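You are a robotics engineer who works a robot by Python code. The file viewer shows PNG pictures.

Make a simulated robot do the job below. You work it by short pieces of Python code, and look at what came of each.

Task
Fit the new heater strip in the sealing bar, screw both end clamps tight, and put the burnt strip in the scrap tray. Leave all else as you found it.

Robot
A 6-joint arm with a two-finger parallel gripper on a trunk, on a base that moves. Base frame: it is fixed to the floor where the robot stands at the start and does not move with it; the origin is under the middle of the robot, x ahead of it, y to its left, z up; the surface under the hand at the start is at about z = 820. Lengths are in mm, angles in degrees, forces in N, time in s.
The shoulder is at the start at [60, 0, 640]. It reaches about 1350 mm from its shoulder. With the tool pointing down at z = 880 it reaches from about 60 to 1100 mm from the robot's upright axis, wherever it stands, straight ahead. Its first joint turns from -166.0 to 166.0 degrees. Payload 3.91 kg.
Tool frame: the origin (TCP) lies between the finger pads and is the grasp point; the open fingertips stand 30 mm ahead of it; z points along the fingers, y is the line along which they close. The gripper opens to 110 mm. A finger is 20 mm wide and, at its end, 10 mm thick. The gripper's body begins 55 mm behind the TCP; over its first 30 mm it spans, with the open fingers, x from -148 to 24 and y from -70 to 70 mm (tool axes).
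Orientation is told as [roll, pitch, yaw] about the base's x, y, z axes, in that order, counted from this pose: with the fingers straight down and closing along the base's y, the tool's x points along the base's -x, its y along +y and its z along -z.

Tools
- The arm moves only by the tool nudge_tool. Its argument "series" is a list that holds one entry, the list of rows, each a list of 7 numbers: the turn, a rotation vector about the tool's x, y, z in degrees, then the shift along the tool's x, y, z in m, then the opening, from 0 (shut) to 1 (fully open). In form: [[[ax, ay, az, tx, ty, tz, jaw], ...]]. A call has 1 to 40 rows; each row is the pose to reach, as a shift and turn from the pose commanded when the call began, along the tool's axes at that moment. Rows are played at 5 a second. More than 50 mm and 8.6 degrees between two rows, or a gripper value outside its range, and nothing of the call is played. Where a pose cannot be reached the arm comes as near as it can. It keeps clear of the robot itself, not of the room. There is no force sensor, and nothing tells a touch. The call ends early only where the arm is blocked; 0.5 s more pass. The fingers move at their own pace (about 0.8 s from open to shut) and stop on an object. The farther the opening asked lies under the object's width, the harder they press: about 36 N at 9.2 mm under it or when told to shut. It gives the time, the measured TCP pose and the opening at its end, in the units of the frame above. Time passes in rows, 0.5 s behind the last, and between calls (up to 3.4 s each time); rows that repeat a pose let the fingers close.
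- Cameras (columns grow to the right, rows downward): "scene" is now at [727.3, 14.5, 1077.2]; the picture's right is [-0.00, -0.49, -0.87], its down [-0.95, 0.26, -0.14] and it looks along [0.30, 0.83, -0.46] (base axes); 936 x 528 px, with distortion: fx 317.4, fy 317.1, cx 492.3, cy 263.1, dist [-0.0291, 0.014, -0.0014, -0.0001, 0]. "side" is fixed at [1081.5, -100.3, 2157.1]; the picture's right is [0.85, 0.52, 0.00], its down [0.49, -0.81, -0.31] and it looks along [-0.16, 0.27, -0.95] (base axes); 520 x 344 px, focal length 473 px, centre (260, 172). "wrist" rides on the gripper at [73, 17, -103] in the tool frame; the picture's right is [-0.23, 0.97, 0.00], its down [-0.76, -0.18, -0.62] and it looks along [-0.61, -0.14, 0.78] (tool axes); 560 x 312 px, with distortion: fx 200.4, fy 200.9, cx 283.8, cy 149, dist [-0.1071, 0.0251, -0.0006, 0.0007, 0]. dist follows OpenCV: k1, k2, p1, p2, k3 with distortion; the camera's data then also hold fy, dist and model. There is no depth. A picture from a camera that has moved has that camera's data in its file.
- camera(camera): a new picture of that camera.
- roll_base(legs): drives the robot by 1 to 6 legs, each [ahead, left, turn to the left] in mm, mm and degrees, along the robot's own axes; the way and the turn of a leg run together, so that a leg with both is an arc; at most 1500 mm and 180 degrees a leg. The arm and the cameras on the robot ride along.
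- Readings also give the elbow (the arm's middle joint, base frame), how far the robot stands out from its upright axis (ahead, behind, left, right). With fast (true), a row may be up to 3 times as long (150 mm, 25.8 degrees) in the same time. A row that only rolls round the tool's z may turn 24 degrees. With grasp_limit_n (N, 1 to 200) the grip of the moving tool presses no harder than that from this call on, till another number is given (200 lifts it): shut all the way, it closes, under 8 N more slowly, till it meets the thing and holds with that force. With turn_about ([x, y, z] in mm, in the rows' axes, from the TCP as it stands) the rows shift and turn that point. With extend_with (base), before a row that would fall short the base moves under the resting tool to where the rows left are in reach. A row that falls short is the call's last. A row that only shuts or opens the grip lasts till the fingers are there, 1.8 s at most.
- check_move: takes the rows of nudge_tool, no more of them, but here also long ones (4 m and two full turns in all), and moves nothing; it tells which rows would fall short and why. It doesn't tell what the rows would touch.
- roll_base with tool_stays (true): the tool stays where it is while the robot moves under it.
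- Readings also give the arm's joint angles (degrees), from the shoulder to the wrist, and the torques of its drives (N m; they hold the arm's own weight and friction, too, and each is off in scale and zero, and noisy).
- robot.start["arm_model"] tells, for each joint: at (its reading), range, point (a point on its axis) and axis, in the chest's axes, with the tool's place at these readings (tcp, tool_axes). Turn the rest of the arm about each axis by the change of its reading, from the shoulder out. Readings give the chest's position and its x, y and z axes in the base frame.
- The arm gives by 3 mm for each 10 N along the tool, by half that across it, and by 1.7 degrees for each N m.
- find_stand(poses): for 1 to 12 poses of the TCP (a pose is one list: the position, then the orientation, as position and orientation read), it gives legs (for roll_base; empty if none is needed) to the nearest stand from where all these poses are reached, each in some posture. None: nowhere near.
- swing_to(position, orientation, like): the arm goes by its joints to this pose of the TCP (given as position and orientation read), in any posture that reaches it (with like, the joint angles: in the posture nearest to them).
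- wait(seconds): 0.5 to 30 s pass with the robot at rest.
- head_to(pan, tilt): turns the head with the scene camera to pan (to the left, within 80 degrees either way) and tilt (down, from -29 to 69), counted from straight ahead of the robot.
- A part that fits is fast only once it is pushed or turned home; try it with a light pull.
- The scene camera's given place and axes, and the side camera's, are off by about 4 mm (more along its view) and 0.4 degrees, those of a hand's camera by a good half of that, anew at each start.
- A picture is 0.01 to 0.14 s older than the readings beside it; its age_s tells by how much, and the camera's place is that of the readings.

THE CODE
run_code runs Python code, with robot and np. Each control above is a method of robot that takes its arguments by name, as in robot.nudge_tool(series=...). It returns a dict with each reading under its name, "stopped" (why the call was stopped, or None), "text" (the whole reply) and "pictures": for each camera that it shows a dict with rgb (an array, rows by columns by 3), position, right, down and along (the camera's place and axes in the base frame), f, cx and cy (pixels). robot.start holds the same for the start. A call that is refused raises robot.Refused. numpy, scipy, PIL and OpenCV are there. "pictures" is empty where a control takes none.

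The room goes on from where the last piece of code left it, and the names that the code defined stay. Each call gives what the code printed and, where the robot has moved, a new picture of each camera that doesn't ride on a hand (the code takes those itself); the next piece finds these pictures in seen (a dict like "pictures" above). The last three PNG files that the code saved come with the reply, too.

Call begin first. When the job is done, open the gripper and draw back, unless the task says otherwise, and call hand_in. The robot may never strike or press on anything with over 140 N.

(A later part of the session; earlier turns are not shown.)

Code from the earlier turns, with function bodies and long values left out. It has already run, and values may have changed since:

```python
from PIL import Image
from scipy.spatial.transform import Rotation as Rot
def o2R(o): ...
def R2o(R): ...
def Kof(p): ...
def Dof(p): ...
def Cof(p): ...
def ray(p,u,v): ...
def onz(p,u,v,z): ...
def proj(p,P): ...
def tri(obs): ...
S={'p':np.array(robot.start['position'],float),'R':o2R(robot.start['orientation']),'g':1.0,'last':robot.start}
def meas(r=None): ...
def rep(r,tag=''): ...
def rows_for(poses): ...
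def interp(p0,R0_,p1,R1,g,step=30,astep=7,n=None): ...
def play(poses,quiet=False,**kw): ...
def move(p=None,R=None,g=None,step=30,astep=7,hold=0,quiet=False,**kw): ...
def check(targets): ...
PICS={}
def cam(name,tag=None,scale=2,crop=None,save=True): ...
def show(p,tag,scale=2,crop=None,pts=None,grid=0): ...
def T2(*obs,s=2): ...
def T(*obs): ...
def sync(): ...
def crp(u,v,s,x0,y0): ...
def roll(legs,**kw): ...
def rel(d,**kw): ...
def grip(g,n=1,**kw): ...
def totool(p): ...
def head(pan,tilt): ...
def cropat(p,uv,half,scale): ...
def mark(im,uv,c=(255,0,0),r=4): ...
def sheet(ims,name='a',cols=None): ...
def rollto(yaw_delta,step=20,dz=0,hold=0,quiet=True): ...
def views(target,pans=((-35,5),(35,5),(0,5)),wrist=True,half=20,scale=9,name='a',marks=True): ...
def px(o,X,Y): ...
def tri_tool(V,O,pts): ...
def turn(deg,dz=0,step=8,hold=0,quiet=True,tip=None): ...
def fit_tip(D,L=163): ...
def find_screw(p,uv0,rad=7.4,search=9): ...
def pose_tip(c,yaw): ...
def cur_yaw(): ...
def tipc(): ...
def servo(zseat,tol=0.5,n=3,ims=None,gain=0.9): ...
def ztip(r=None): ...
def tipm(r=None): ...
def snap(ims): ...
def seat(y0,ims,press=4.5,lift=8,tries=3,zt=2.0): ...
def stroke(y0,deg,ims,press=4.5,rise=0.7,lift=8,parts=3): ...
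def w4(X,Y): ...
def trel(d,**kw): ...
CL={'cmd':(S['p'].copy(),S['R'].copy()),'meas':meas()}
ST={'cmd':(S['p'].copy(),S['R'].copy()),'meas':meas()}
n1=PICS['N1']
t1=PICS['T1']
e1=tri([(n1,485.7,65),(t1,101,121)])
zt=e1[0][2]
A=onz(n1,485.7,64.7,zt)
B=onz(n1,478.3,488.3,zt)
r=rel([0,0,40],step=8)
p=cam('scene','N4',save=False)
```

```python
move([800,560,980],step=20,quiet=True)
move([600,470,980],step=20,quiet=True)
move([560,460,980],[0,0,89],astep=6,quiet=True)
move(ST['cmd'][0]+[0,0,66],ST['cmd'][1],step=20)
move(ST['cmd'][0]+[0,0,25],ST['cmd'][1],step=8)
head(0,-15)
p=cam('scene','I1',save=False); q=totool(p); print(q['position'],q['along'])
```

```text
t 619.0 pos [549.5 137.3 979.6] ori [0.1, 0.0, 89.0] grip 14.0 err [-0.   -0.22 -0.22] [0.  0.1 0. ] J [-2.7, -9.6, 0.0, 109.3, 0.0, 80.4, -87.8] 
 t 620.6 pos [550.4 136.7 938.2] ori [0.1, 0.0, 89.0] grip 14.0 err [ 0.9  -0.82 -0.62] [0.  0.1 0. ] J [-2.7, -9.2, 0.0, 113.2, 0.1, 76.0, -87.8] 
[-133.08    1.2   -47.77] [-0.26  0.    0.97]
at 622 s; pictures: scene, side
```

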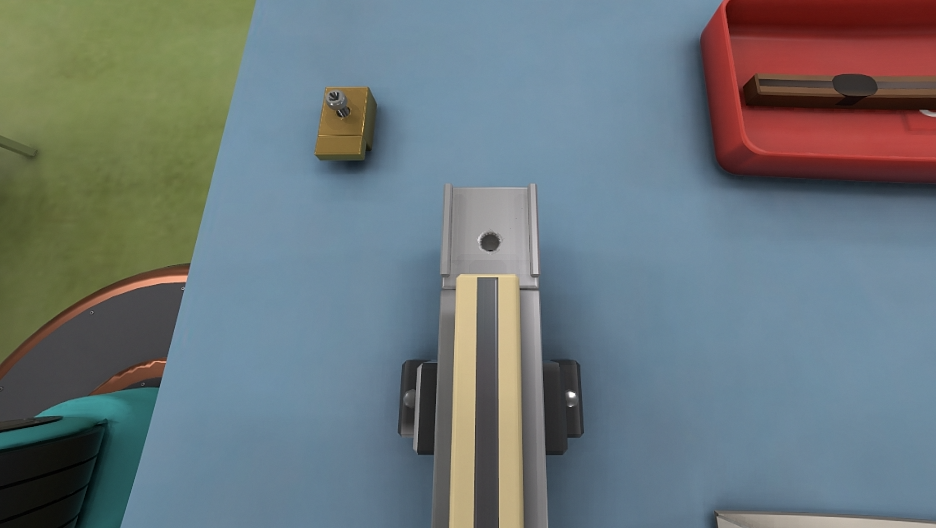

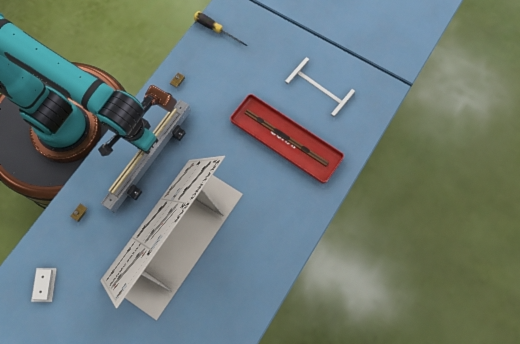

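```python
def ontz(q,u,v,z): return onz(q,u,v,z)
q=totool(PICS['I1'])
print('strip end',onz(q,457,274.7,24.5),onz(q,517,274.7,24.5))
print('seam',onz(q,440.5,289.5,57),onz(q,540.5,289.5,57),'hole',onz(q,490,241,57))
p=PICS['st1']; print('seam st1',onz(p,*crp(255,135,2,70,170),880.5),onz(p,*crp(1434,140,2,70,170),880.5))
head(25,-15); p2=cam('scene','I2',save=False); q2=totool(p2); print(q2['position'])
uv=proj(q2,[-150,0,45])[0]; show(p2,'a',4,(int(uv[0])-130,int(uv[1])-90,int(uv[0])+130,int(uv[1])+90),grid=20)
head(0,69); p3=cam('scene','I3',save=False); q3=totool(p3); print(q3['position'],q3['along'])
uv=proj(q3,[150,0,45])[0]; print(uv); show(p3,'b',6,(int(uv[0])-60,int(uv[1])-70,int(uv[0])+60,int(uv[1])+50),grid=10)
```

```text
strip end [-149.41    9.58   24.5 ] [-149.4    -4.42   24.5 ]
seam [-151.67   18.73   57.  ] [-151.64  -14.71   57.  ] hole [-168.76    2.2    57.  ]
seam st1 [566.26 287.18 880.5 ] [559.84 -11.68 880.5 ]
[-133.3    35.53  -55.51]
[-59.55  18.71 -40.36] [0.52 0.17 0.84]
[554.05 505.03]
at 625 s; pictures: scene, side, a.png, b.png
```

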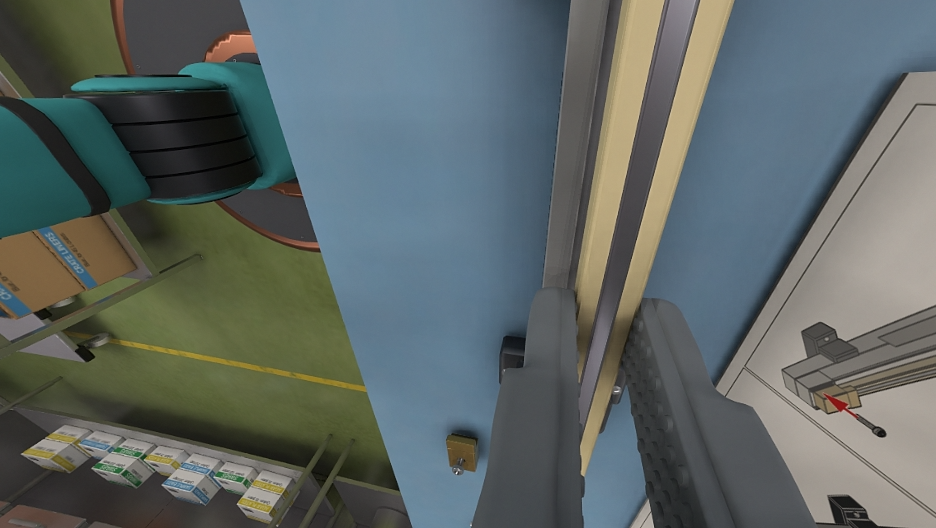

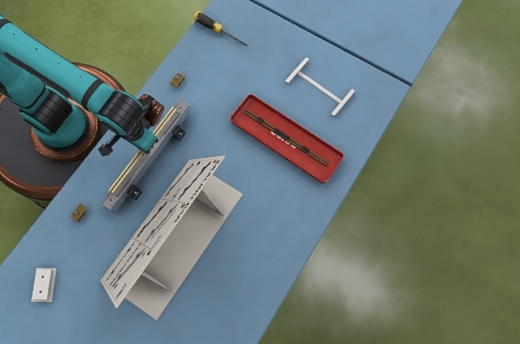

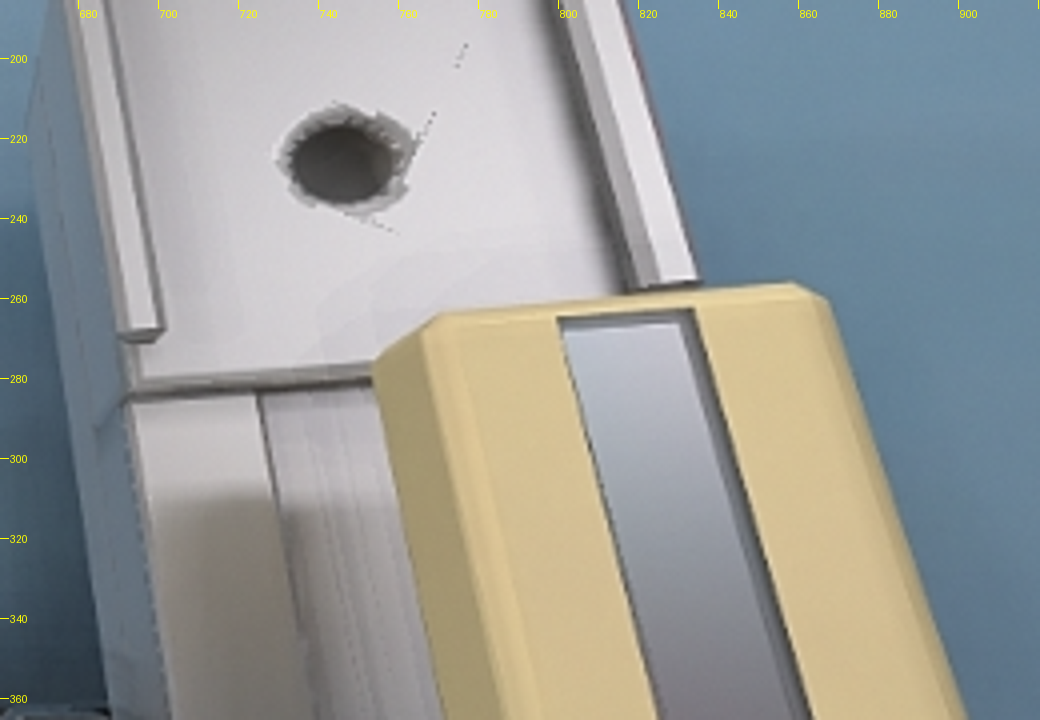

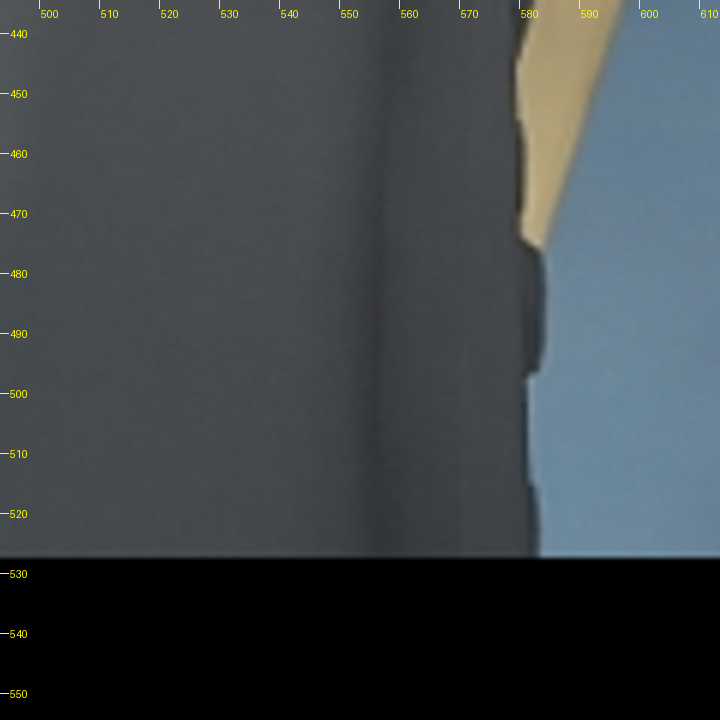

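```python
print('before',S['last']['head pan, tilt'])
r=head(0,10); print(r['head pan, tilt'],r['stopped'])
r=head(0,27); print(r['head pan, tilt'],r['stopped'])
p3=cam('scene','I3',save=False); q3=totool(p3); print(q3['position'],q3['along'])
print('strip end',tri([(totool(PICS['I1']),487.3,277.5),(totool(PICS['I2']),817,264)]))
print('hole',tri([(totool(PICS['I1']),490,241),(totool(PICS['I2']),745.5,226.5)]))
print('seam',tri([(totool(PICS['I1']),440.5,289.5),(totool(PICS['I2']),692,283)]))
```

```text
before [11.1, 31.2]
[-0.1, 10.0] None
[-0.1, 26.9] None
[-66.46   1.02 -36.88] [ 0.45 -0.    0.89]
strip end (array([-148.94,    2.53,   25.68]), [0.04, 0.04])
hole (array([-169.85,    2.27,   61.2 ]), [0.32, 0.32])
seam (array([-152.58,   19.32,   60.5 ]), [0.29, 0.29])
at 627 s; pictures: scene, side
```

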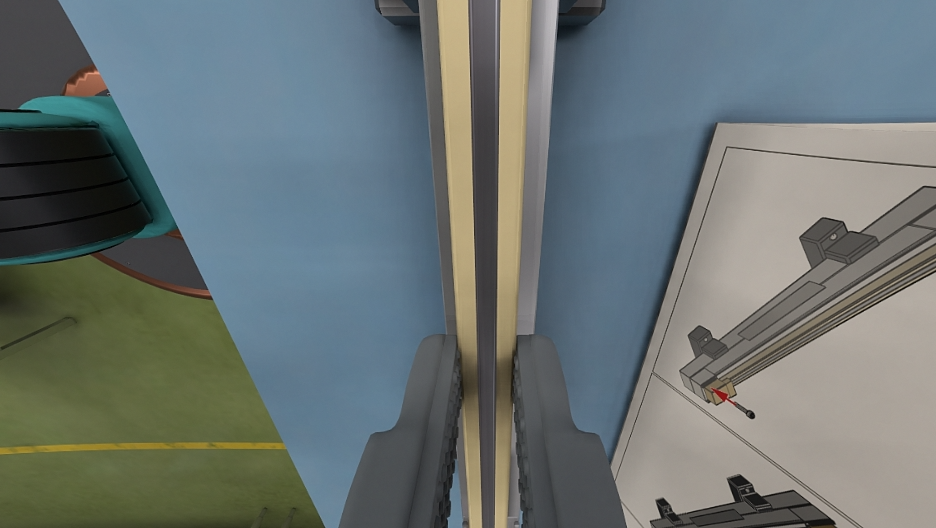

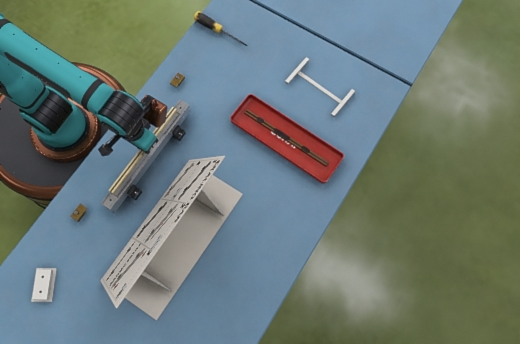

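```python
move(S['p']+S['R']@np.array([-1.5,-0.8,18]),Rot.from_euler('z',0.15,degrees=True).as_matrix()@S['R'],step=3)
p3=cam('scene','I5',save=False); b=cam('wrist','I5w',save=False)
head(0,-15); p=cam('scene','I4',save=False)
sheet([cropat(p,(490,290),70,4),cropat(p3,(490,250),70,4),cropat(b,(270,70),70,4)])
```

```text
t 629.2 pos [549.4 138.5 918.8] ori [0.1, -0.1, 89.0] grip 14.0 err [-0.93 -0.5  -2.02] [ 0.1   0.1  -0.15] J [-2.8, -8.7, 0.0, 114.8, 0.1, 73.9, -87.7] 
[(420, 220, 4), (420, 180, 4), (200, 0, 4)]
at 631 s; pictures: scene, side, a.png
```

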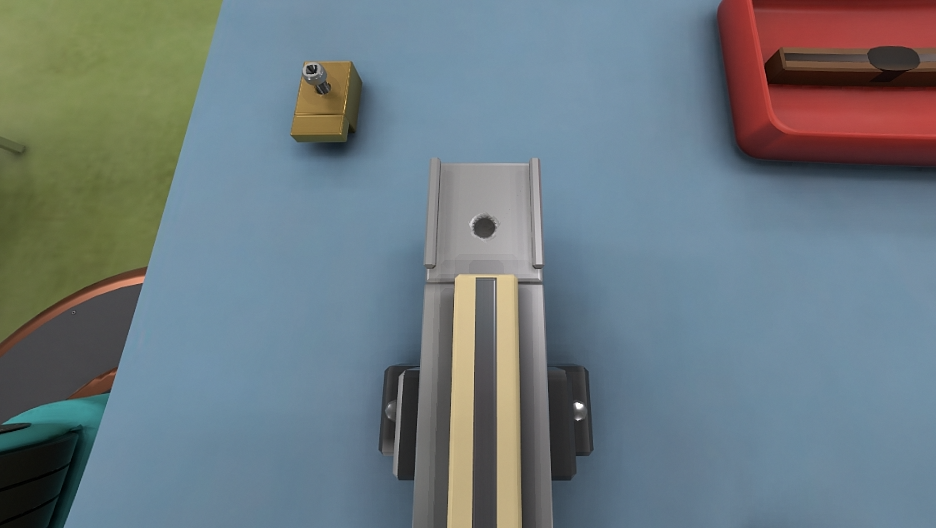

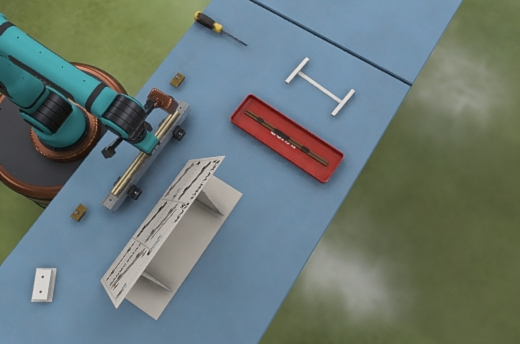

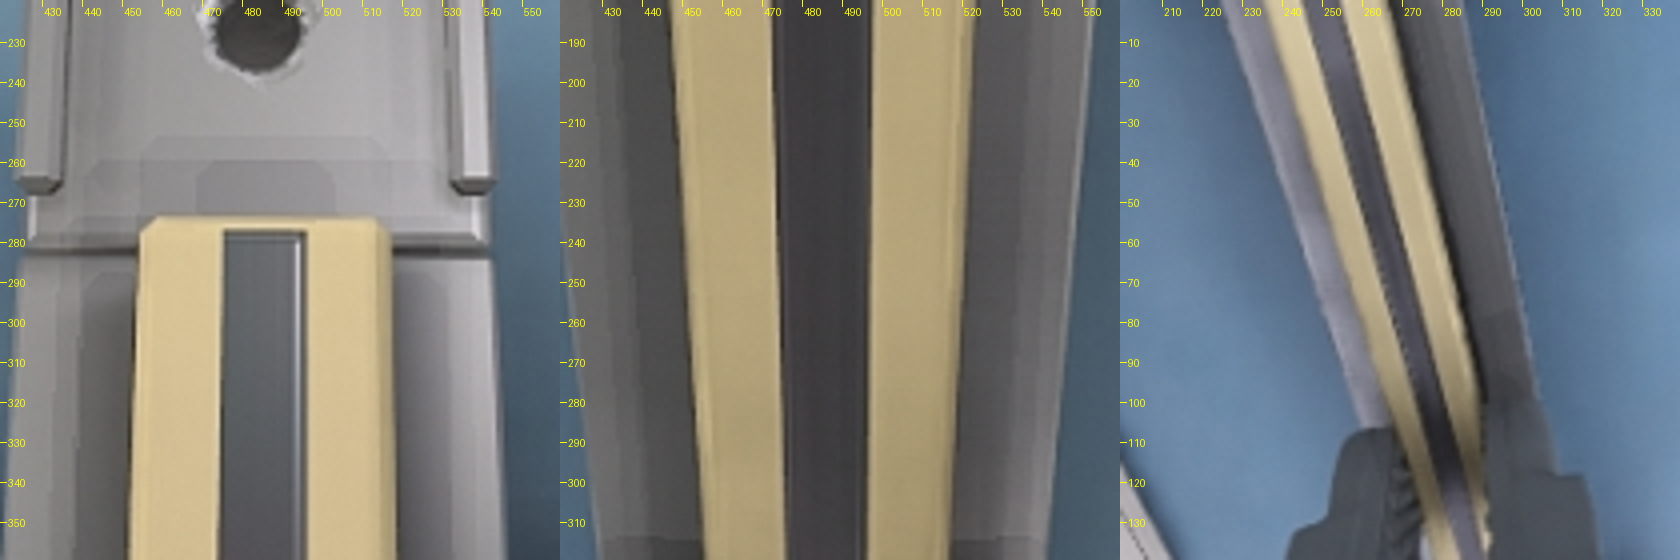

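```python
trel([0,0.5,0],quiet=True)
ims=[]
for d in (3,2,2,2,1.5):
    r=trel([0,0,d],step=1.5); print(r['joint torques'],S['p'][2])
    p=cam('scene',save=False); ims.append(cropat(p,(486,280),70,2))
sheet(ims); print(ST)
```

```text
t 631.6 pos [549.7 138.1 916.1] ori [0.1, 0.0, 89.0] grip 14.0 err [-0.13 -0.91 -1.72] [ 0.    0.1  -0.15] J [-2.8, -8.7, 0.0, 115.1, 0.1, 73.6, -87.7] 
[-2.69, -13.76, -3.92, -17.22, 0.01, -0.08, 0.09] 917.8190413391911
 t 632.3 pos [551.3 139.1 914.5] ori [0.1, -0.1, 89.0] grip 14.0 err [ 1.47  0.09 -1.32] [ 0.1   0.1  -0.15] J [-2.9, -8.7, 0.0, 115.2, 0.1, 73.5, -87.6] 
[-2.26, -13.39, -3.99, -17.03, 0.08, -0.06, 0.11] 915.8190413391911
 t 633.1 pos [549.3 138.4 912. ] ori [0.2, -0.1, 89.1] grip 14.0 err [-0.53 -0.61 -1.82] [ 0.1   0.2  -0.05] J [-2.9, -8.6, 0.0, 115.4, 0.1, 73.3, -87.8] 
[-1.95, -13.37, -4.05, -17.9, 0.15, -0.41, 0.04] 913.8190413391911
 t 633.7 pos [549.2 138.4 911.7] ori [0.1, -0.1, 89.1] grip 14.0 err [-0.63 -0.61 -0.12] [ 0.1   0.1  -0.05] J [-2.9, -8.6, 0.0, 115.4, 0.1, 73.1, -87.7] 
[-2.19, -11.74, -4.07, -15.34, 0.42, -0.08, -0.1] 911.8190413391911
 t 634.1 pos [549.2 138.4 911.7] ori [0.1, 0.0, 89.0] grip 14.0 err [-0.63 -0.61  1.38] [ 0.    0.1  -0.15] J [-2.9, -8.5, 0.0, 115.4, 0.0, 73.1, -87.7] 
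[-2.22, -9.43, -4.09, -14.75, 0.28, -0.38, -0.06] 910.3190413391911
[(416, 210, 2), (416, 210, 2), (416, 210, 2), (416, 210, 2), (416, 210, 2)]
{'cmd': (array([549.5 , 137.52, 913.82]), array([[-0.02, -1.  , -0.  ],
       [-1.  ,  0.02, -0.  ],
       [ 0.  , -0.  , -1.  ]])), 'meas': (array([549.1, 138.2, 911.6]), array([[-0.02, -1.  , -0.  ],
       [-1.  ,  0.02,  0.  ],
       [-0.  ,  0.  , -1.  ]]))}
at 634 s; pictures: scene, side, a.png
```

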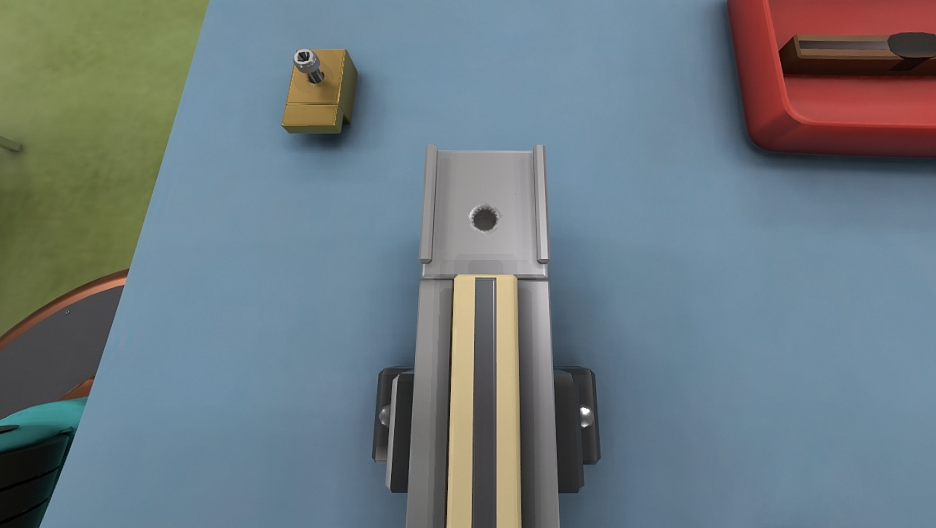

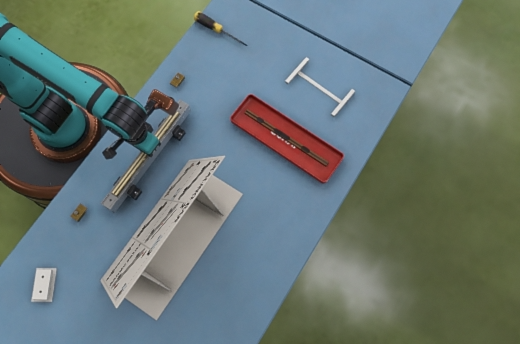

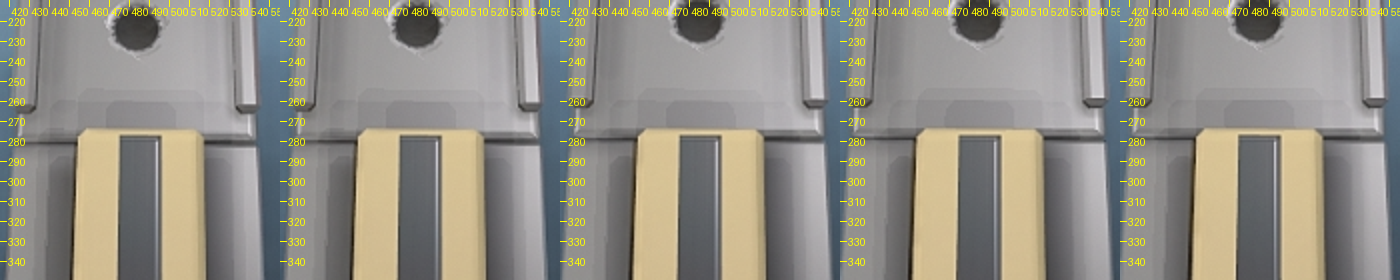

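```python
trel([0,0,-2],quiet=True)
grip(0.19,2,quiet=True); grip(0.3,2,quiet=True)
rel([0,0,30],step=8,quiet=True); rel([0,0,60],step=30,quiet=True)
head(0,10)
move([465,137,990],[0,-10,-1],astep=8)
p=cam('scene','st2',save=False)
move([430,130,990],[0,-30,0],quiet=True)
move([420,130,930],[0,-55,0])
p=cam('scene','st3',save=False)
def strip_sheet(items,name):
    ims=[Image.fromarray(p['rgb']).crop(c) for p,c in items]
    ims=[i.resize((i.width*2,i.height*2),Image.BICUBIC) for i in ims]; sheet(ims,name,cols=1)
strip_sheet([(PICS['st1'],(90,215,890,315)),(PICS['st2'],(90,215,890,315)),(PICS['bar4'],(90,260,890,360)),(p,(90,260,890,360))],'a')
```

```text
t 643.0 pos [464.4 135.4 989. ] ori [0.1, -10.0, -0.8] grip 33.2 err [-0.6 -1.6 -1. ] [ 0.1  -0.    0.22] J [-3.0, -21.5, 0.0, 118.1, -0.3, 73.3, 2.4] 
 t 646.2 pos [420.3 128.7 929.1] ori [0.1, -55.2, 0.0] grip 33.2 err [ 0.3 -1.3 -0.9] [ 0.06 -0.2   0.08] J [-1.9, -40.0, 0.0, 143.0, -0.5, 21.8, 0.7] 
[None, None, None, None]
at 646 s; pictures: scene, side, a.png
```

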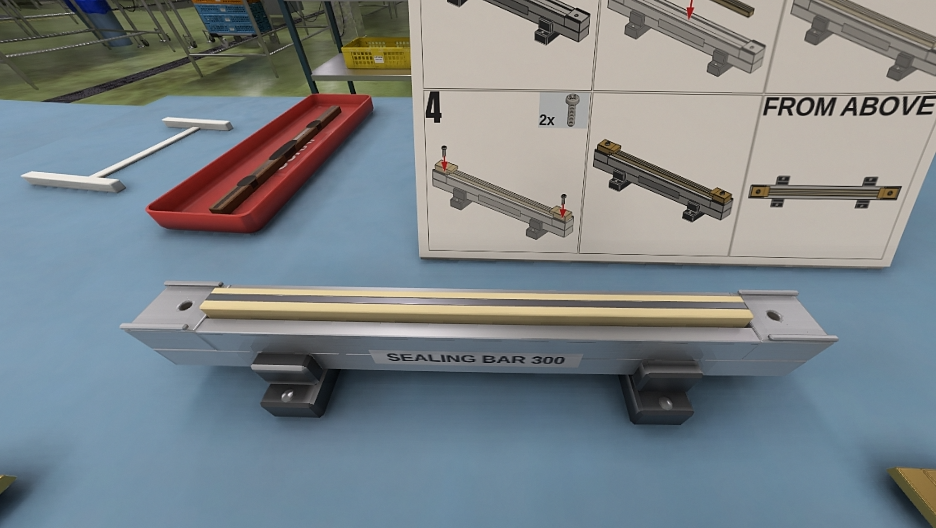

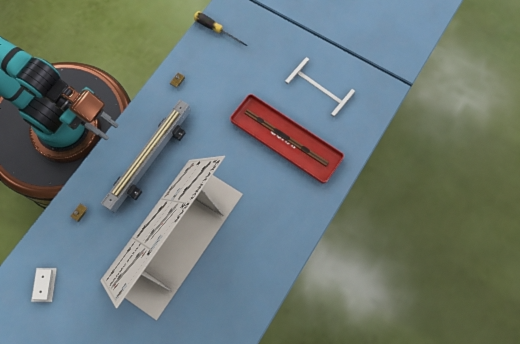

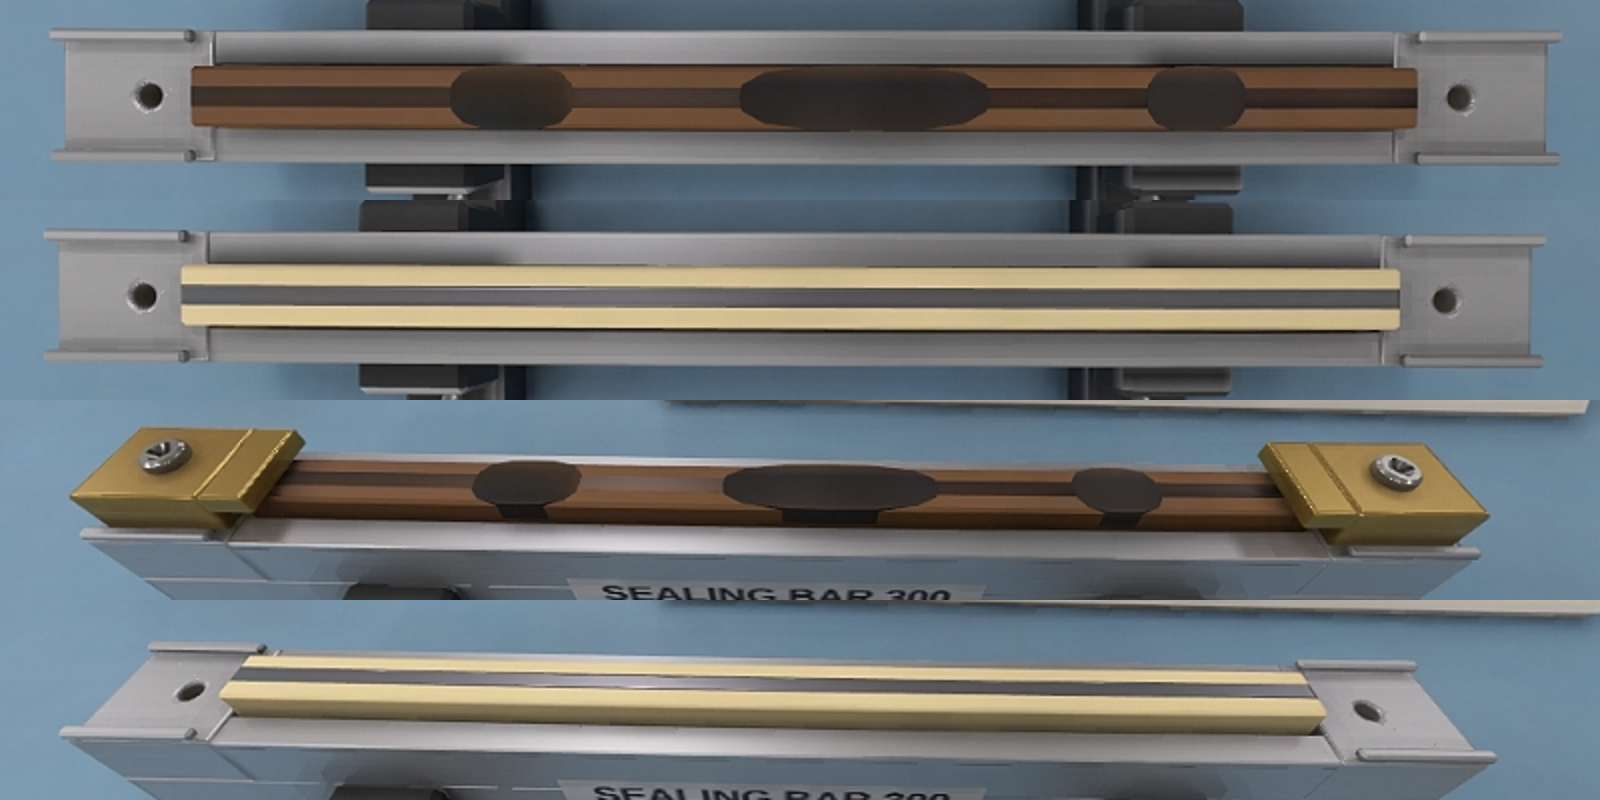

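```python
move([440,250,990],[0,-30,0],quiet=True,g=0.38)
move([470,400,980],[0,0,0],quiet=True)
move([470,400,960],[0,0,89],quiet=True,astep=8)
head(0,27)
move([470,400,885],step=15)
a=totool(cam('scene','L9',save=False)); b=totool(cam('wrist','L9w',scale=4,crop=(200,40,380,200)))
```

```text
t 656.3 pos [469.2 397.1 883.4] ori [0.1, -0.1, 88.9] grip 42.1 err [-0.8 -2.9 -1.6] [ 0.1  0.1 -0.1] J [-34.6, -8.0, 0.0, 118.0, 0.0, 69.8, -55.9]
at 656 s; pictures: scene, side, L9w.png
```

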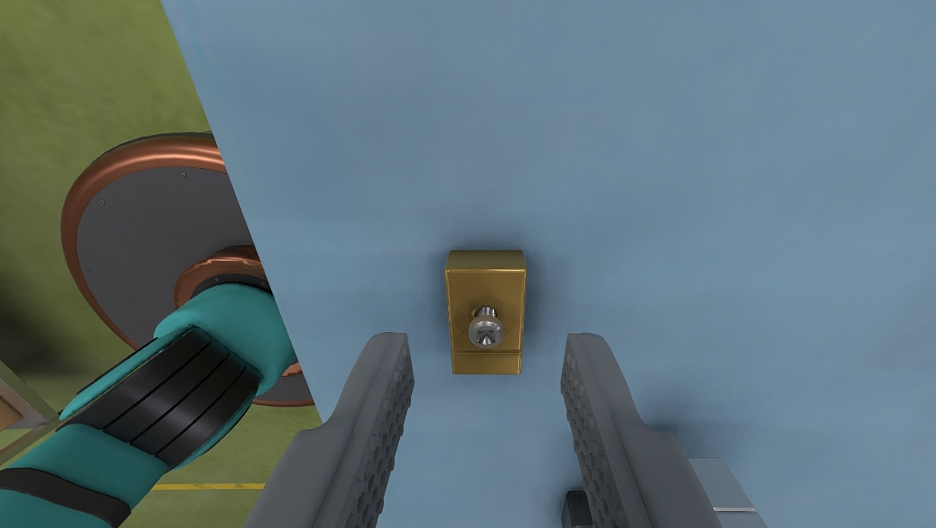

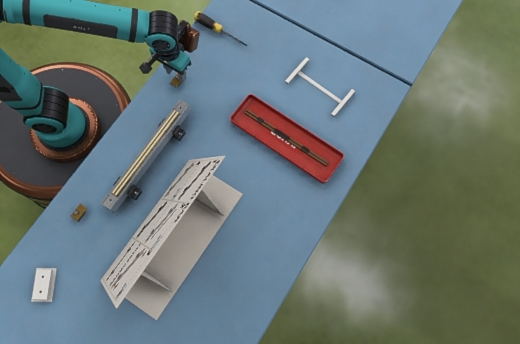

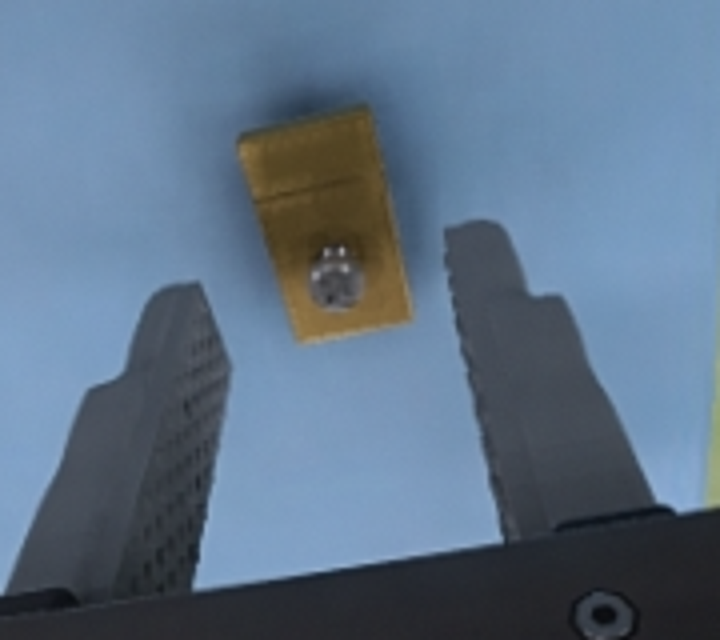

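```python
trel([-1.3,0.6,29.5],step=6)
grip(0.0,2,grasp_limit_n=25)
rel([0,0,15],step=3,quiet=True); rel([0,0,90],step=20,quiet=True)
move(CL['cmd'][0]+[0,0,47],CL['cmd'][1],step=15)
a=cam('scene','L10',save=False); b=cam('wrist','L10w',save=False)
sheet([cropat(PICS['L5w'],(280,105),50,6),cropat(b,(280,105),50,6)])
```

```text
t 657.8 pos [468.4 401.4 854.5] ori [0.0, -0.1, 88.9] grip 42.1 err [-1.02  0.09 -1.  ] [ 0.1 -0.  -0.1] J [-35.0, -7.1, 0.0, 120.3, 0.0, 66.6, -55.5] 
 t 659.2 pos [468.3 401.5 854.4] ori [0.1, -0.1, 89.0] grip 25.7 err [-1.12  0.19 -1.1 ] [0.1 0.1 0. ] J [-35.0, -7.0, 0.0, 120.2, 0.1, 66.7, -55.5] 
 t 664.4 pos [553.6 304.1 961.6] ori [0.2, -0.1, 89.0] grip 25.7 err [ 0.92 -0.91 -1.4 ] [0.1 0.2 0. ] J [-21.0, -6.3, 0.0, 107.9, 0.1, 78.4, -69.5] 
[(230, 55, 6), (230, 55, 6)]
at 664 s; pictures: scene, side, a.png
```

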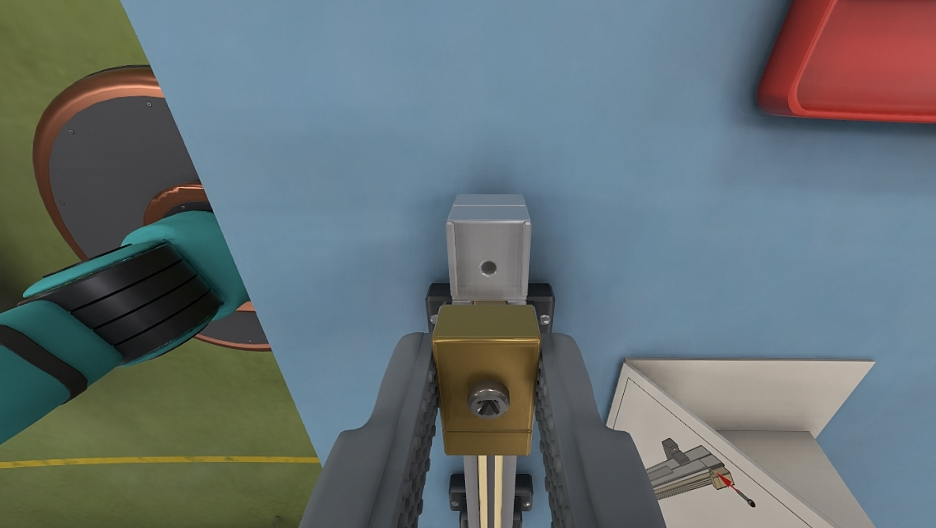

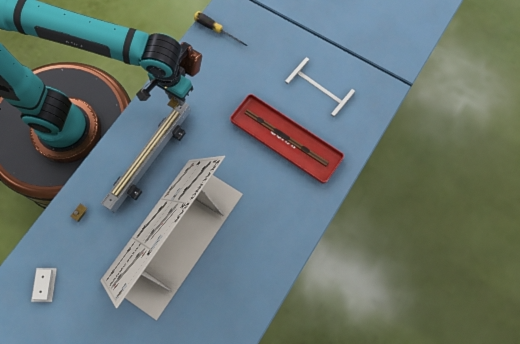

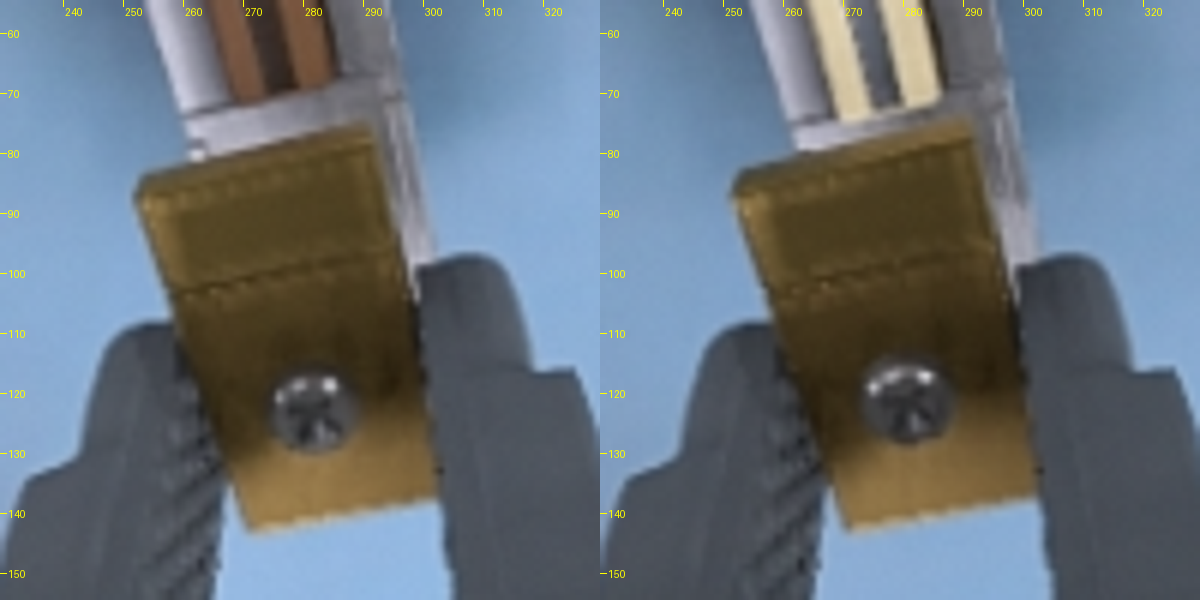

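```python
move(CL['cmd'][0]+[0,1,8],CL['cmd'][1],step=8)
a=cam('scene','L11',save=False); b=cam('wrist','L11w',save=False)
sheet([cropat(PICS['L3'],(488,315),80,5),cropat(a,(488,340),80,5)])
```

```text
t 665.8 pos [552.6 305.4 921.8] ori [0.2, 0.0, 89.0] grip 25.7 err [-0.08 -0.61 -2.2 ] [ 0.   0.2 -0. ] J [-21.3, -5.6, 0.0, 111.5, 0.0, 74.2, -69.3] 
[(408, 235, 5), (408, 260, 5)]
at 666 s; pictures: scene, side, a.png
```

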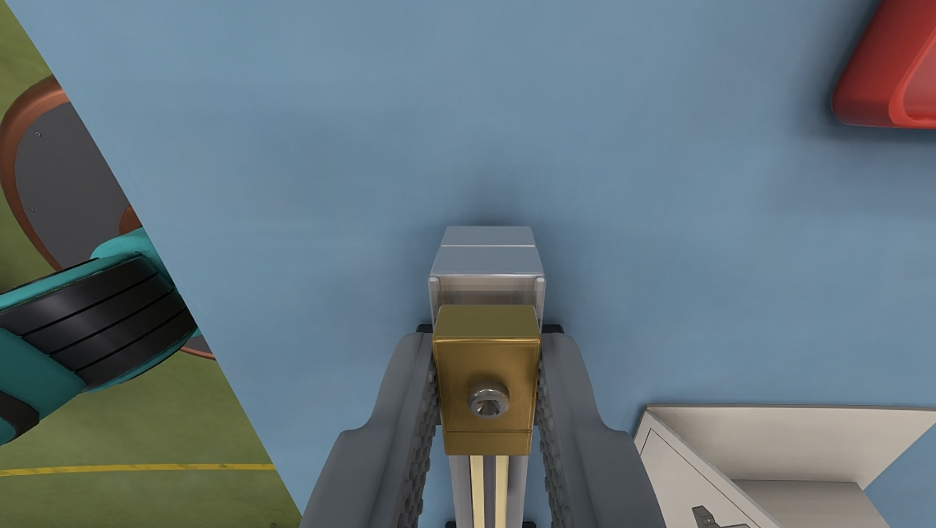

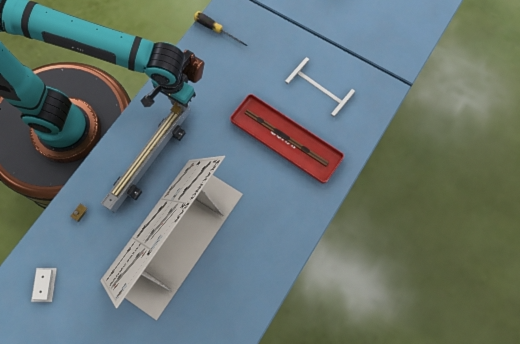

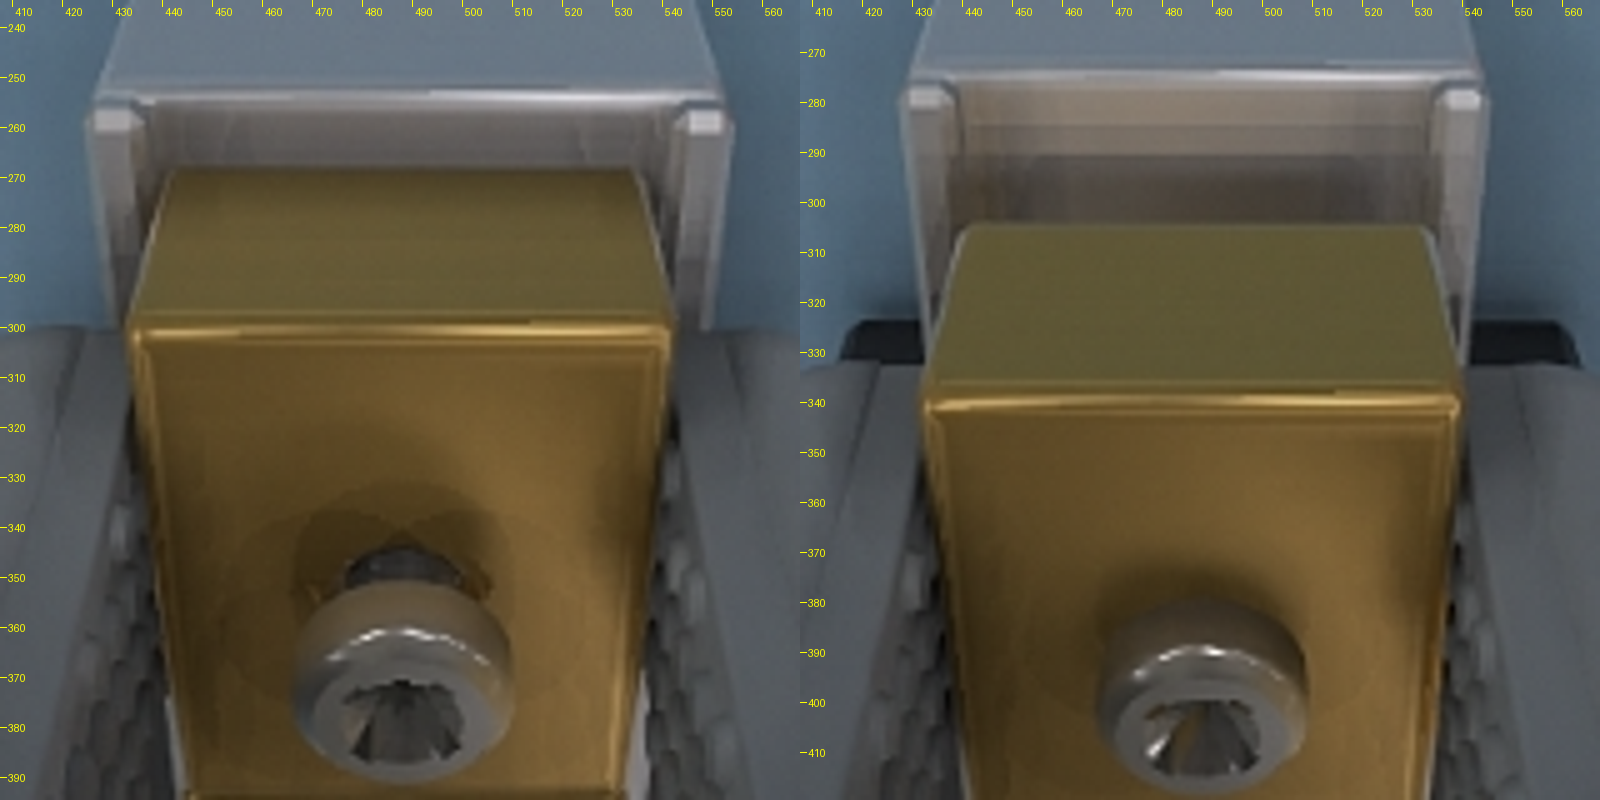

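```python
from scipy.optimize import brentq
def seatgeom(p,cl,bar,lipL,lipR,W0=None):
    q=totool(p); c=onz(q,*cl,36)
    wid=lambda h: np.linalg.norm(onz(q,*lipL,34+h)-onz(q,*lipR,34+h))
    h=0 if W0 is None else brentq(lambda h: wid(h)-W0,-10,30)
    e=onz(q,*bar,36+h); m=(onz(q,*lipL,34+h)+onz(q,*lipR,34+h))/2
    return dict(h=round(h,2),W=round(wid(h),2),gap=round(c[0]-e[0],2),dy=round(m[1]-c[1],2))
g0=seatgeom(PICS['L3'],(488,268),(489,253.5),(424.5,260),(554.3,260)); print(g0)
print(seatgeom(PICS['L11'],(486.5,304.3),(486.5,274.5),(427.5,280),(545.5,280),g0['W']))
show(PICS['R3'],'a',5,(408,235,568,405),grid=10)
```

```text
{'h': 0, 'W': np.float64(33.93), 'gap': np.float64(4.48), 'dy': np.float64(-0.41)}
{'h': 6.79, 'W': np.float64(33.93), 'gap': np.float64(5.83), 'dy': np.float64(0.02)}
at 666 s; pictures: a.png
```

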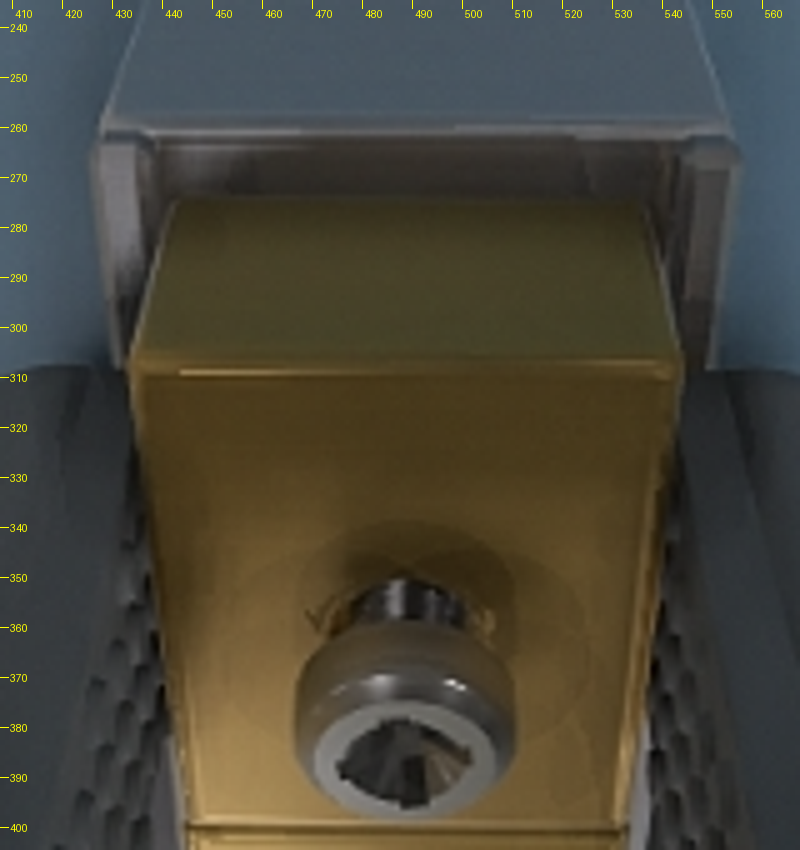

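```python
trel([-1.5,0,0],quiet=True,hold=1)
ims=[]
for d in (2.5,2.5,2):
    r=trel([0,0,d],step=1.3,hold=1); print(r['joint torques'])
    a=cam('scene','L12',save=False); ims.append(cropat(a,(488,355),80,3 if d!=2 else 3))
sheet(ims,'b'); show(a,'a',5,(408,260,568,440),grid=10)
```

```text
t 667.3 pos [552.8 307.1 920.8] ori [0.1, 0.0, 89.0] grip 25.7 err [ 0.09 -0.41 -0.7 ] [ 0.   0.1 -0. ] J [-21.3, -5.5, 0.0, 111.6, 0.1, 73.9, -69.2] 
[-2.08, -16.93, -3.9, -17.47, 0.04, -0.07, 0.09]
 t 667.9 pos [552.4 307.7 919.1] ori [0.1, 0.0, 89.0] grip 25.7 err [-0.31  0.19  0.1 ] [ 0.   0.1 -0. ] J [-21.4, -5.4, 0.0, 111.7, 0.0, 73.7, -69.1] 
[-3.34, -16.1, -4.24, -17.78, 0.21, -0.16, 0.15]
 t 668.6 pos [551.4 306.9 915.9] ori [0.1, 0.0, 89.0] grip 25.7 err [-1.31 -0.61 -1.1 ] [ 0.   0.1 -0. ] J [-21.4, -5.4, 0.0, 111.9, 0.0, 73.5, -69.1] 
[-3.54, -16.46, -4.09, -17.63, 0.33, -0.14, 0.13]
[(408, 275, 3), (408, 275, 3), (408, 275, 3)]
at 669 s; pictures: scene, side, b.png, a.png
```

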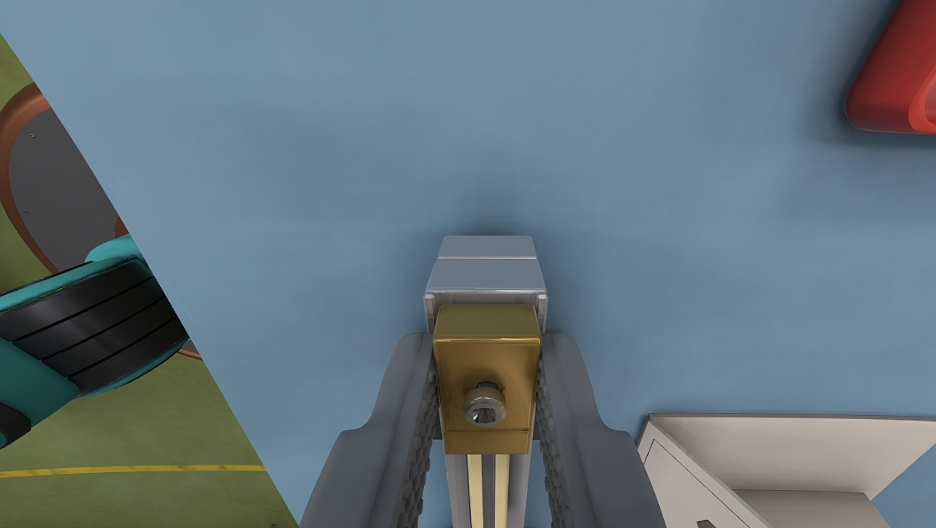

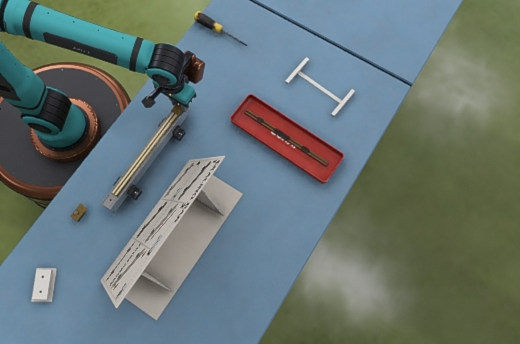

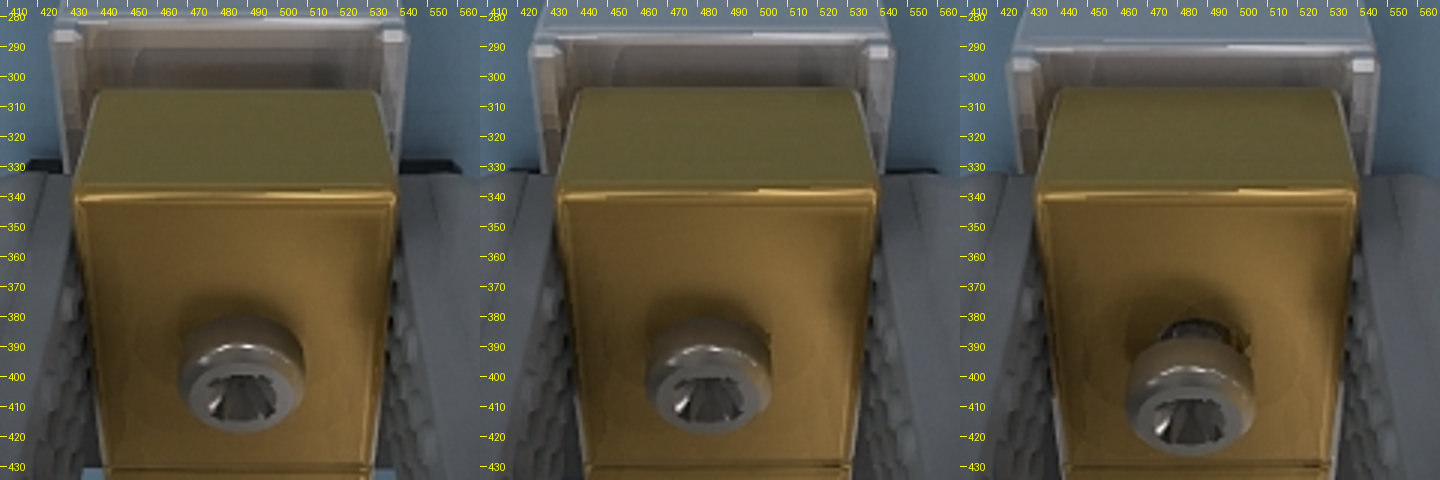

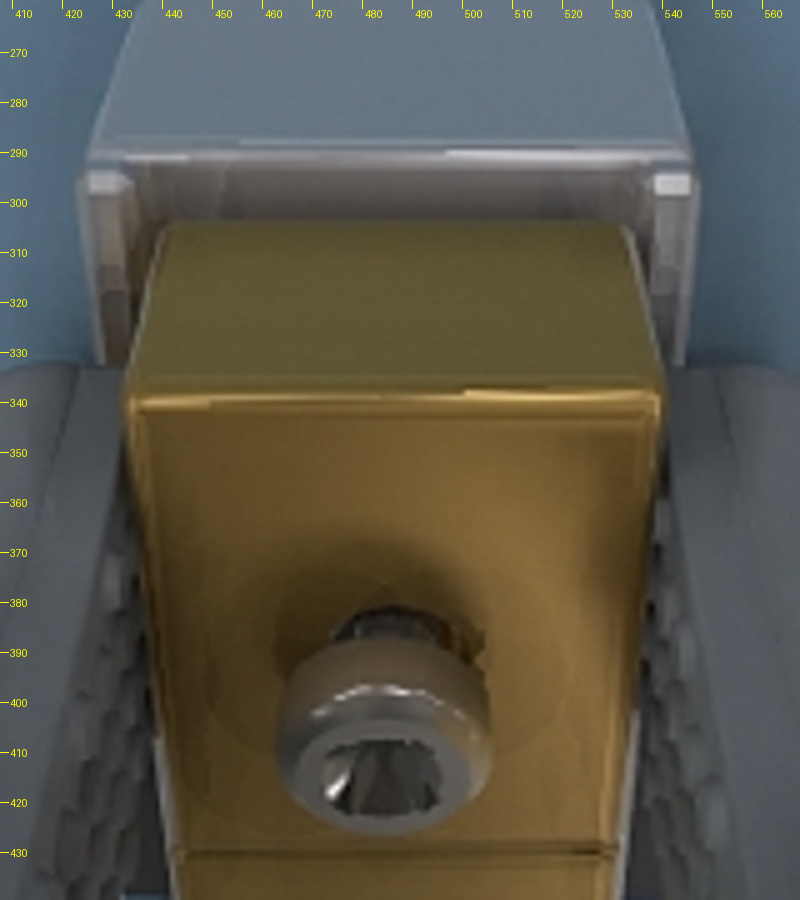

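```python
print(seatgeom(PICS['L12'],(486.3,304),(485.5,291),(423,296.5),(547.5,296.5),g0['W']))
r=trel([0.3,0.2,2.5],step=1.3,hold=1); print(r['joint torques'])
a=cam('scene','L13',save=False)
grip(0.27,2,quiet=True); grip(0.38,2,quiet=True)
a2=cam('scene','L14',save=False)
sheet([cropat(a,(488,355),85,4),cropat(a2,(488,355),85,4)])
```

```text
{'h': 1.03, 'W': np.float64(33.93), 'gap': np.float64(3.64), 'dy': np.float64(0.25)}
 t 669.3 pos [552.9 307.3 914.2] ori [0.1, 0.0, 89.0] grip 25.7 err [ 0.4   0.09 -0.3 ] [ 0.   0.1 -0. ] J [-21.4, -5.4, 0.0, 112.1, 0.0, 73.2, -69.1] 
[-2.74, -16.32, -3.99, -16.35, -0.11, 0.01, 0.13]
[(403, 270, 4), (403, 270, 4)]
at 671 s; pictures: scene, side, a.png
```

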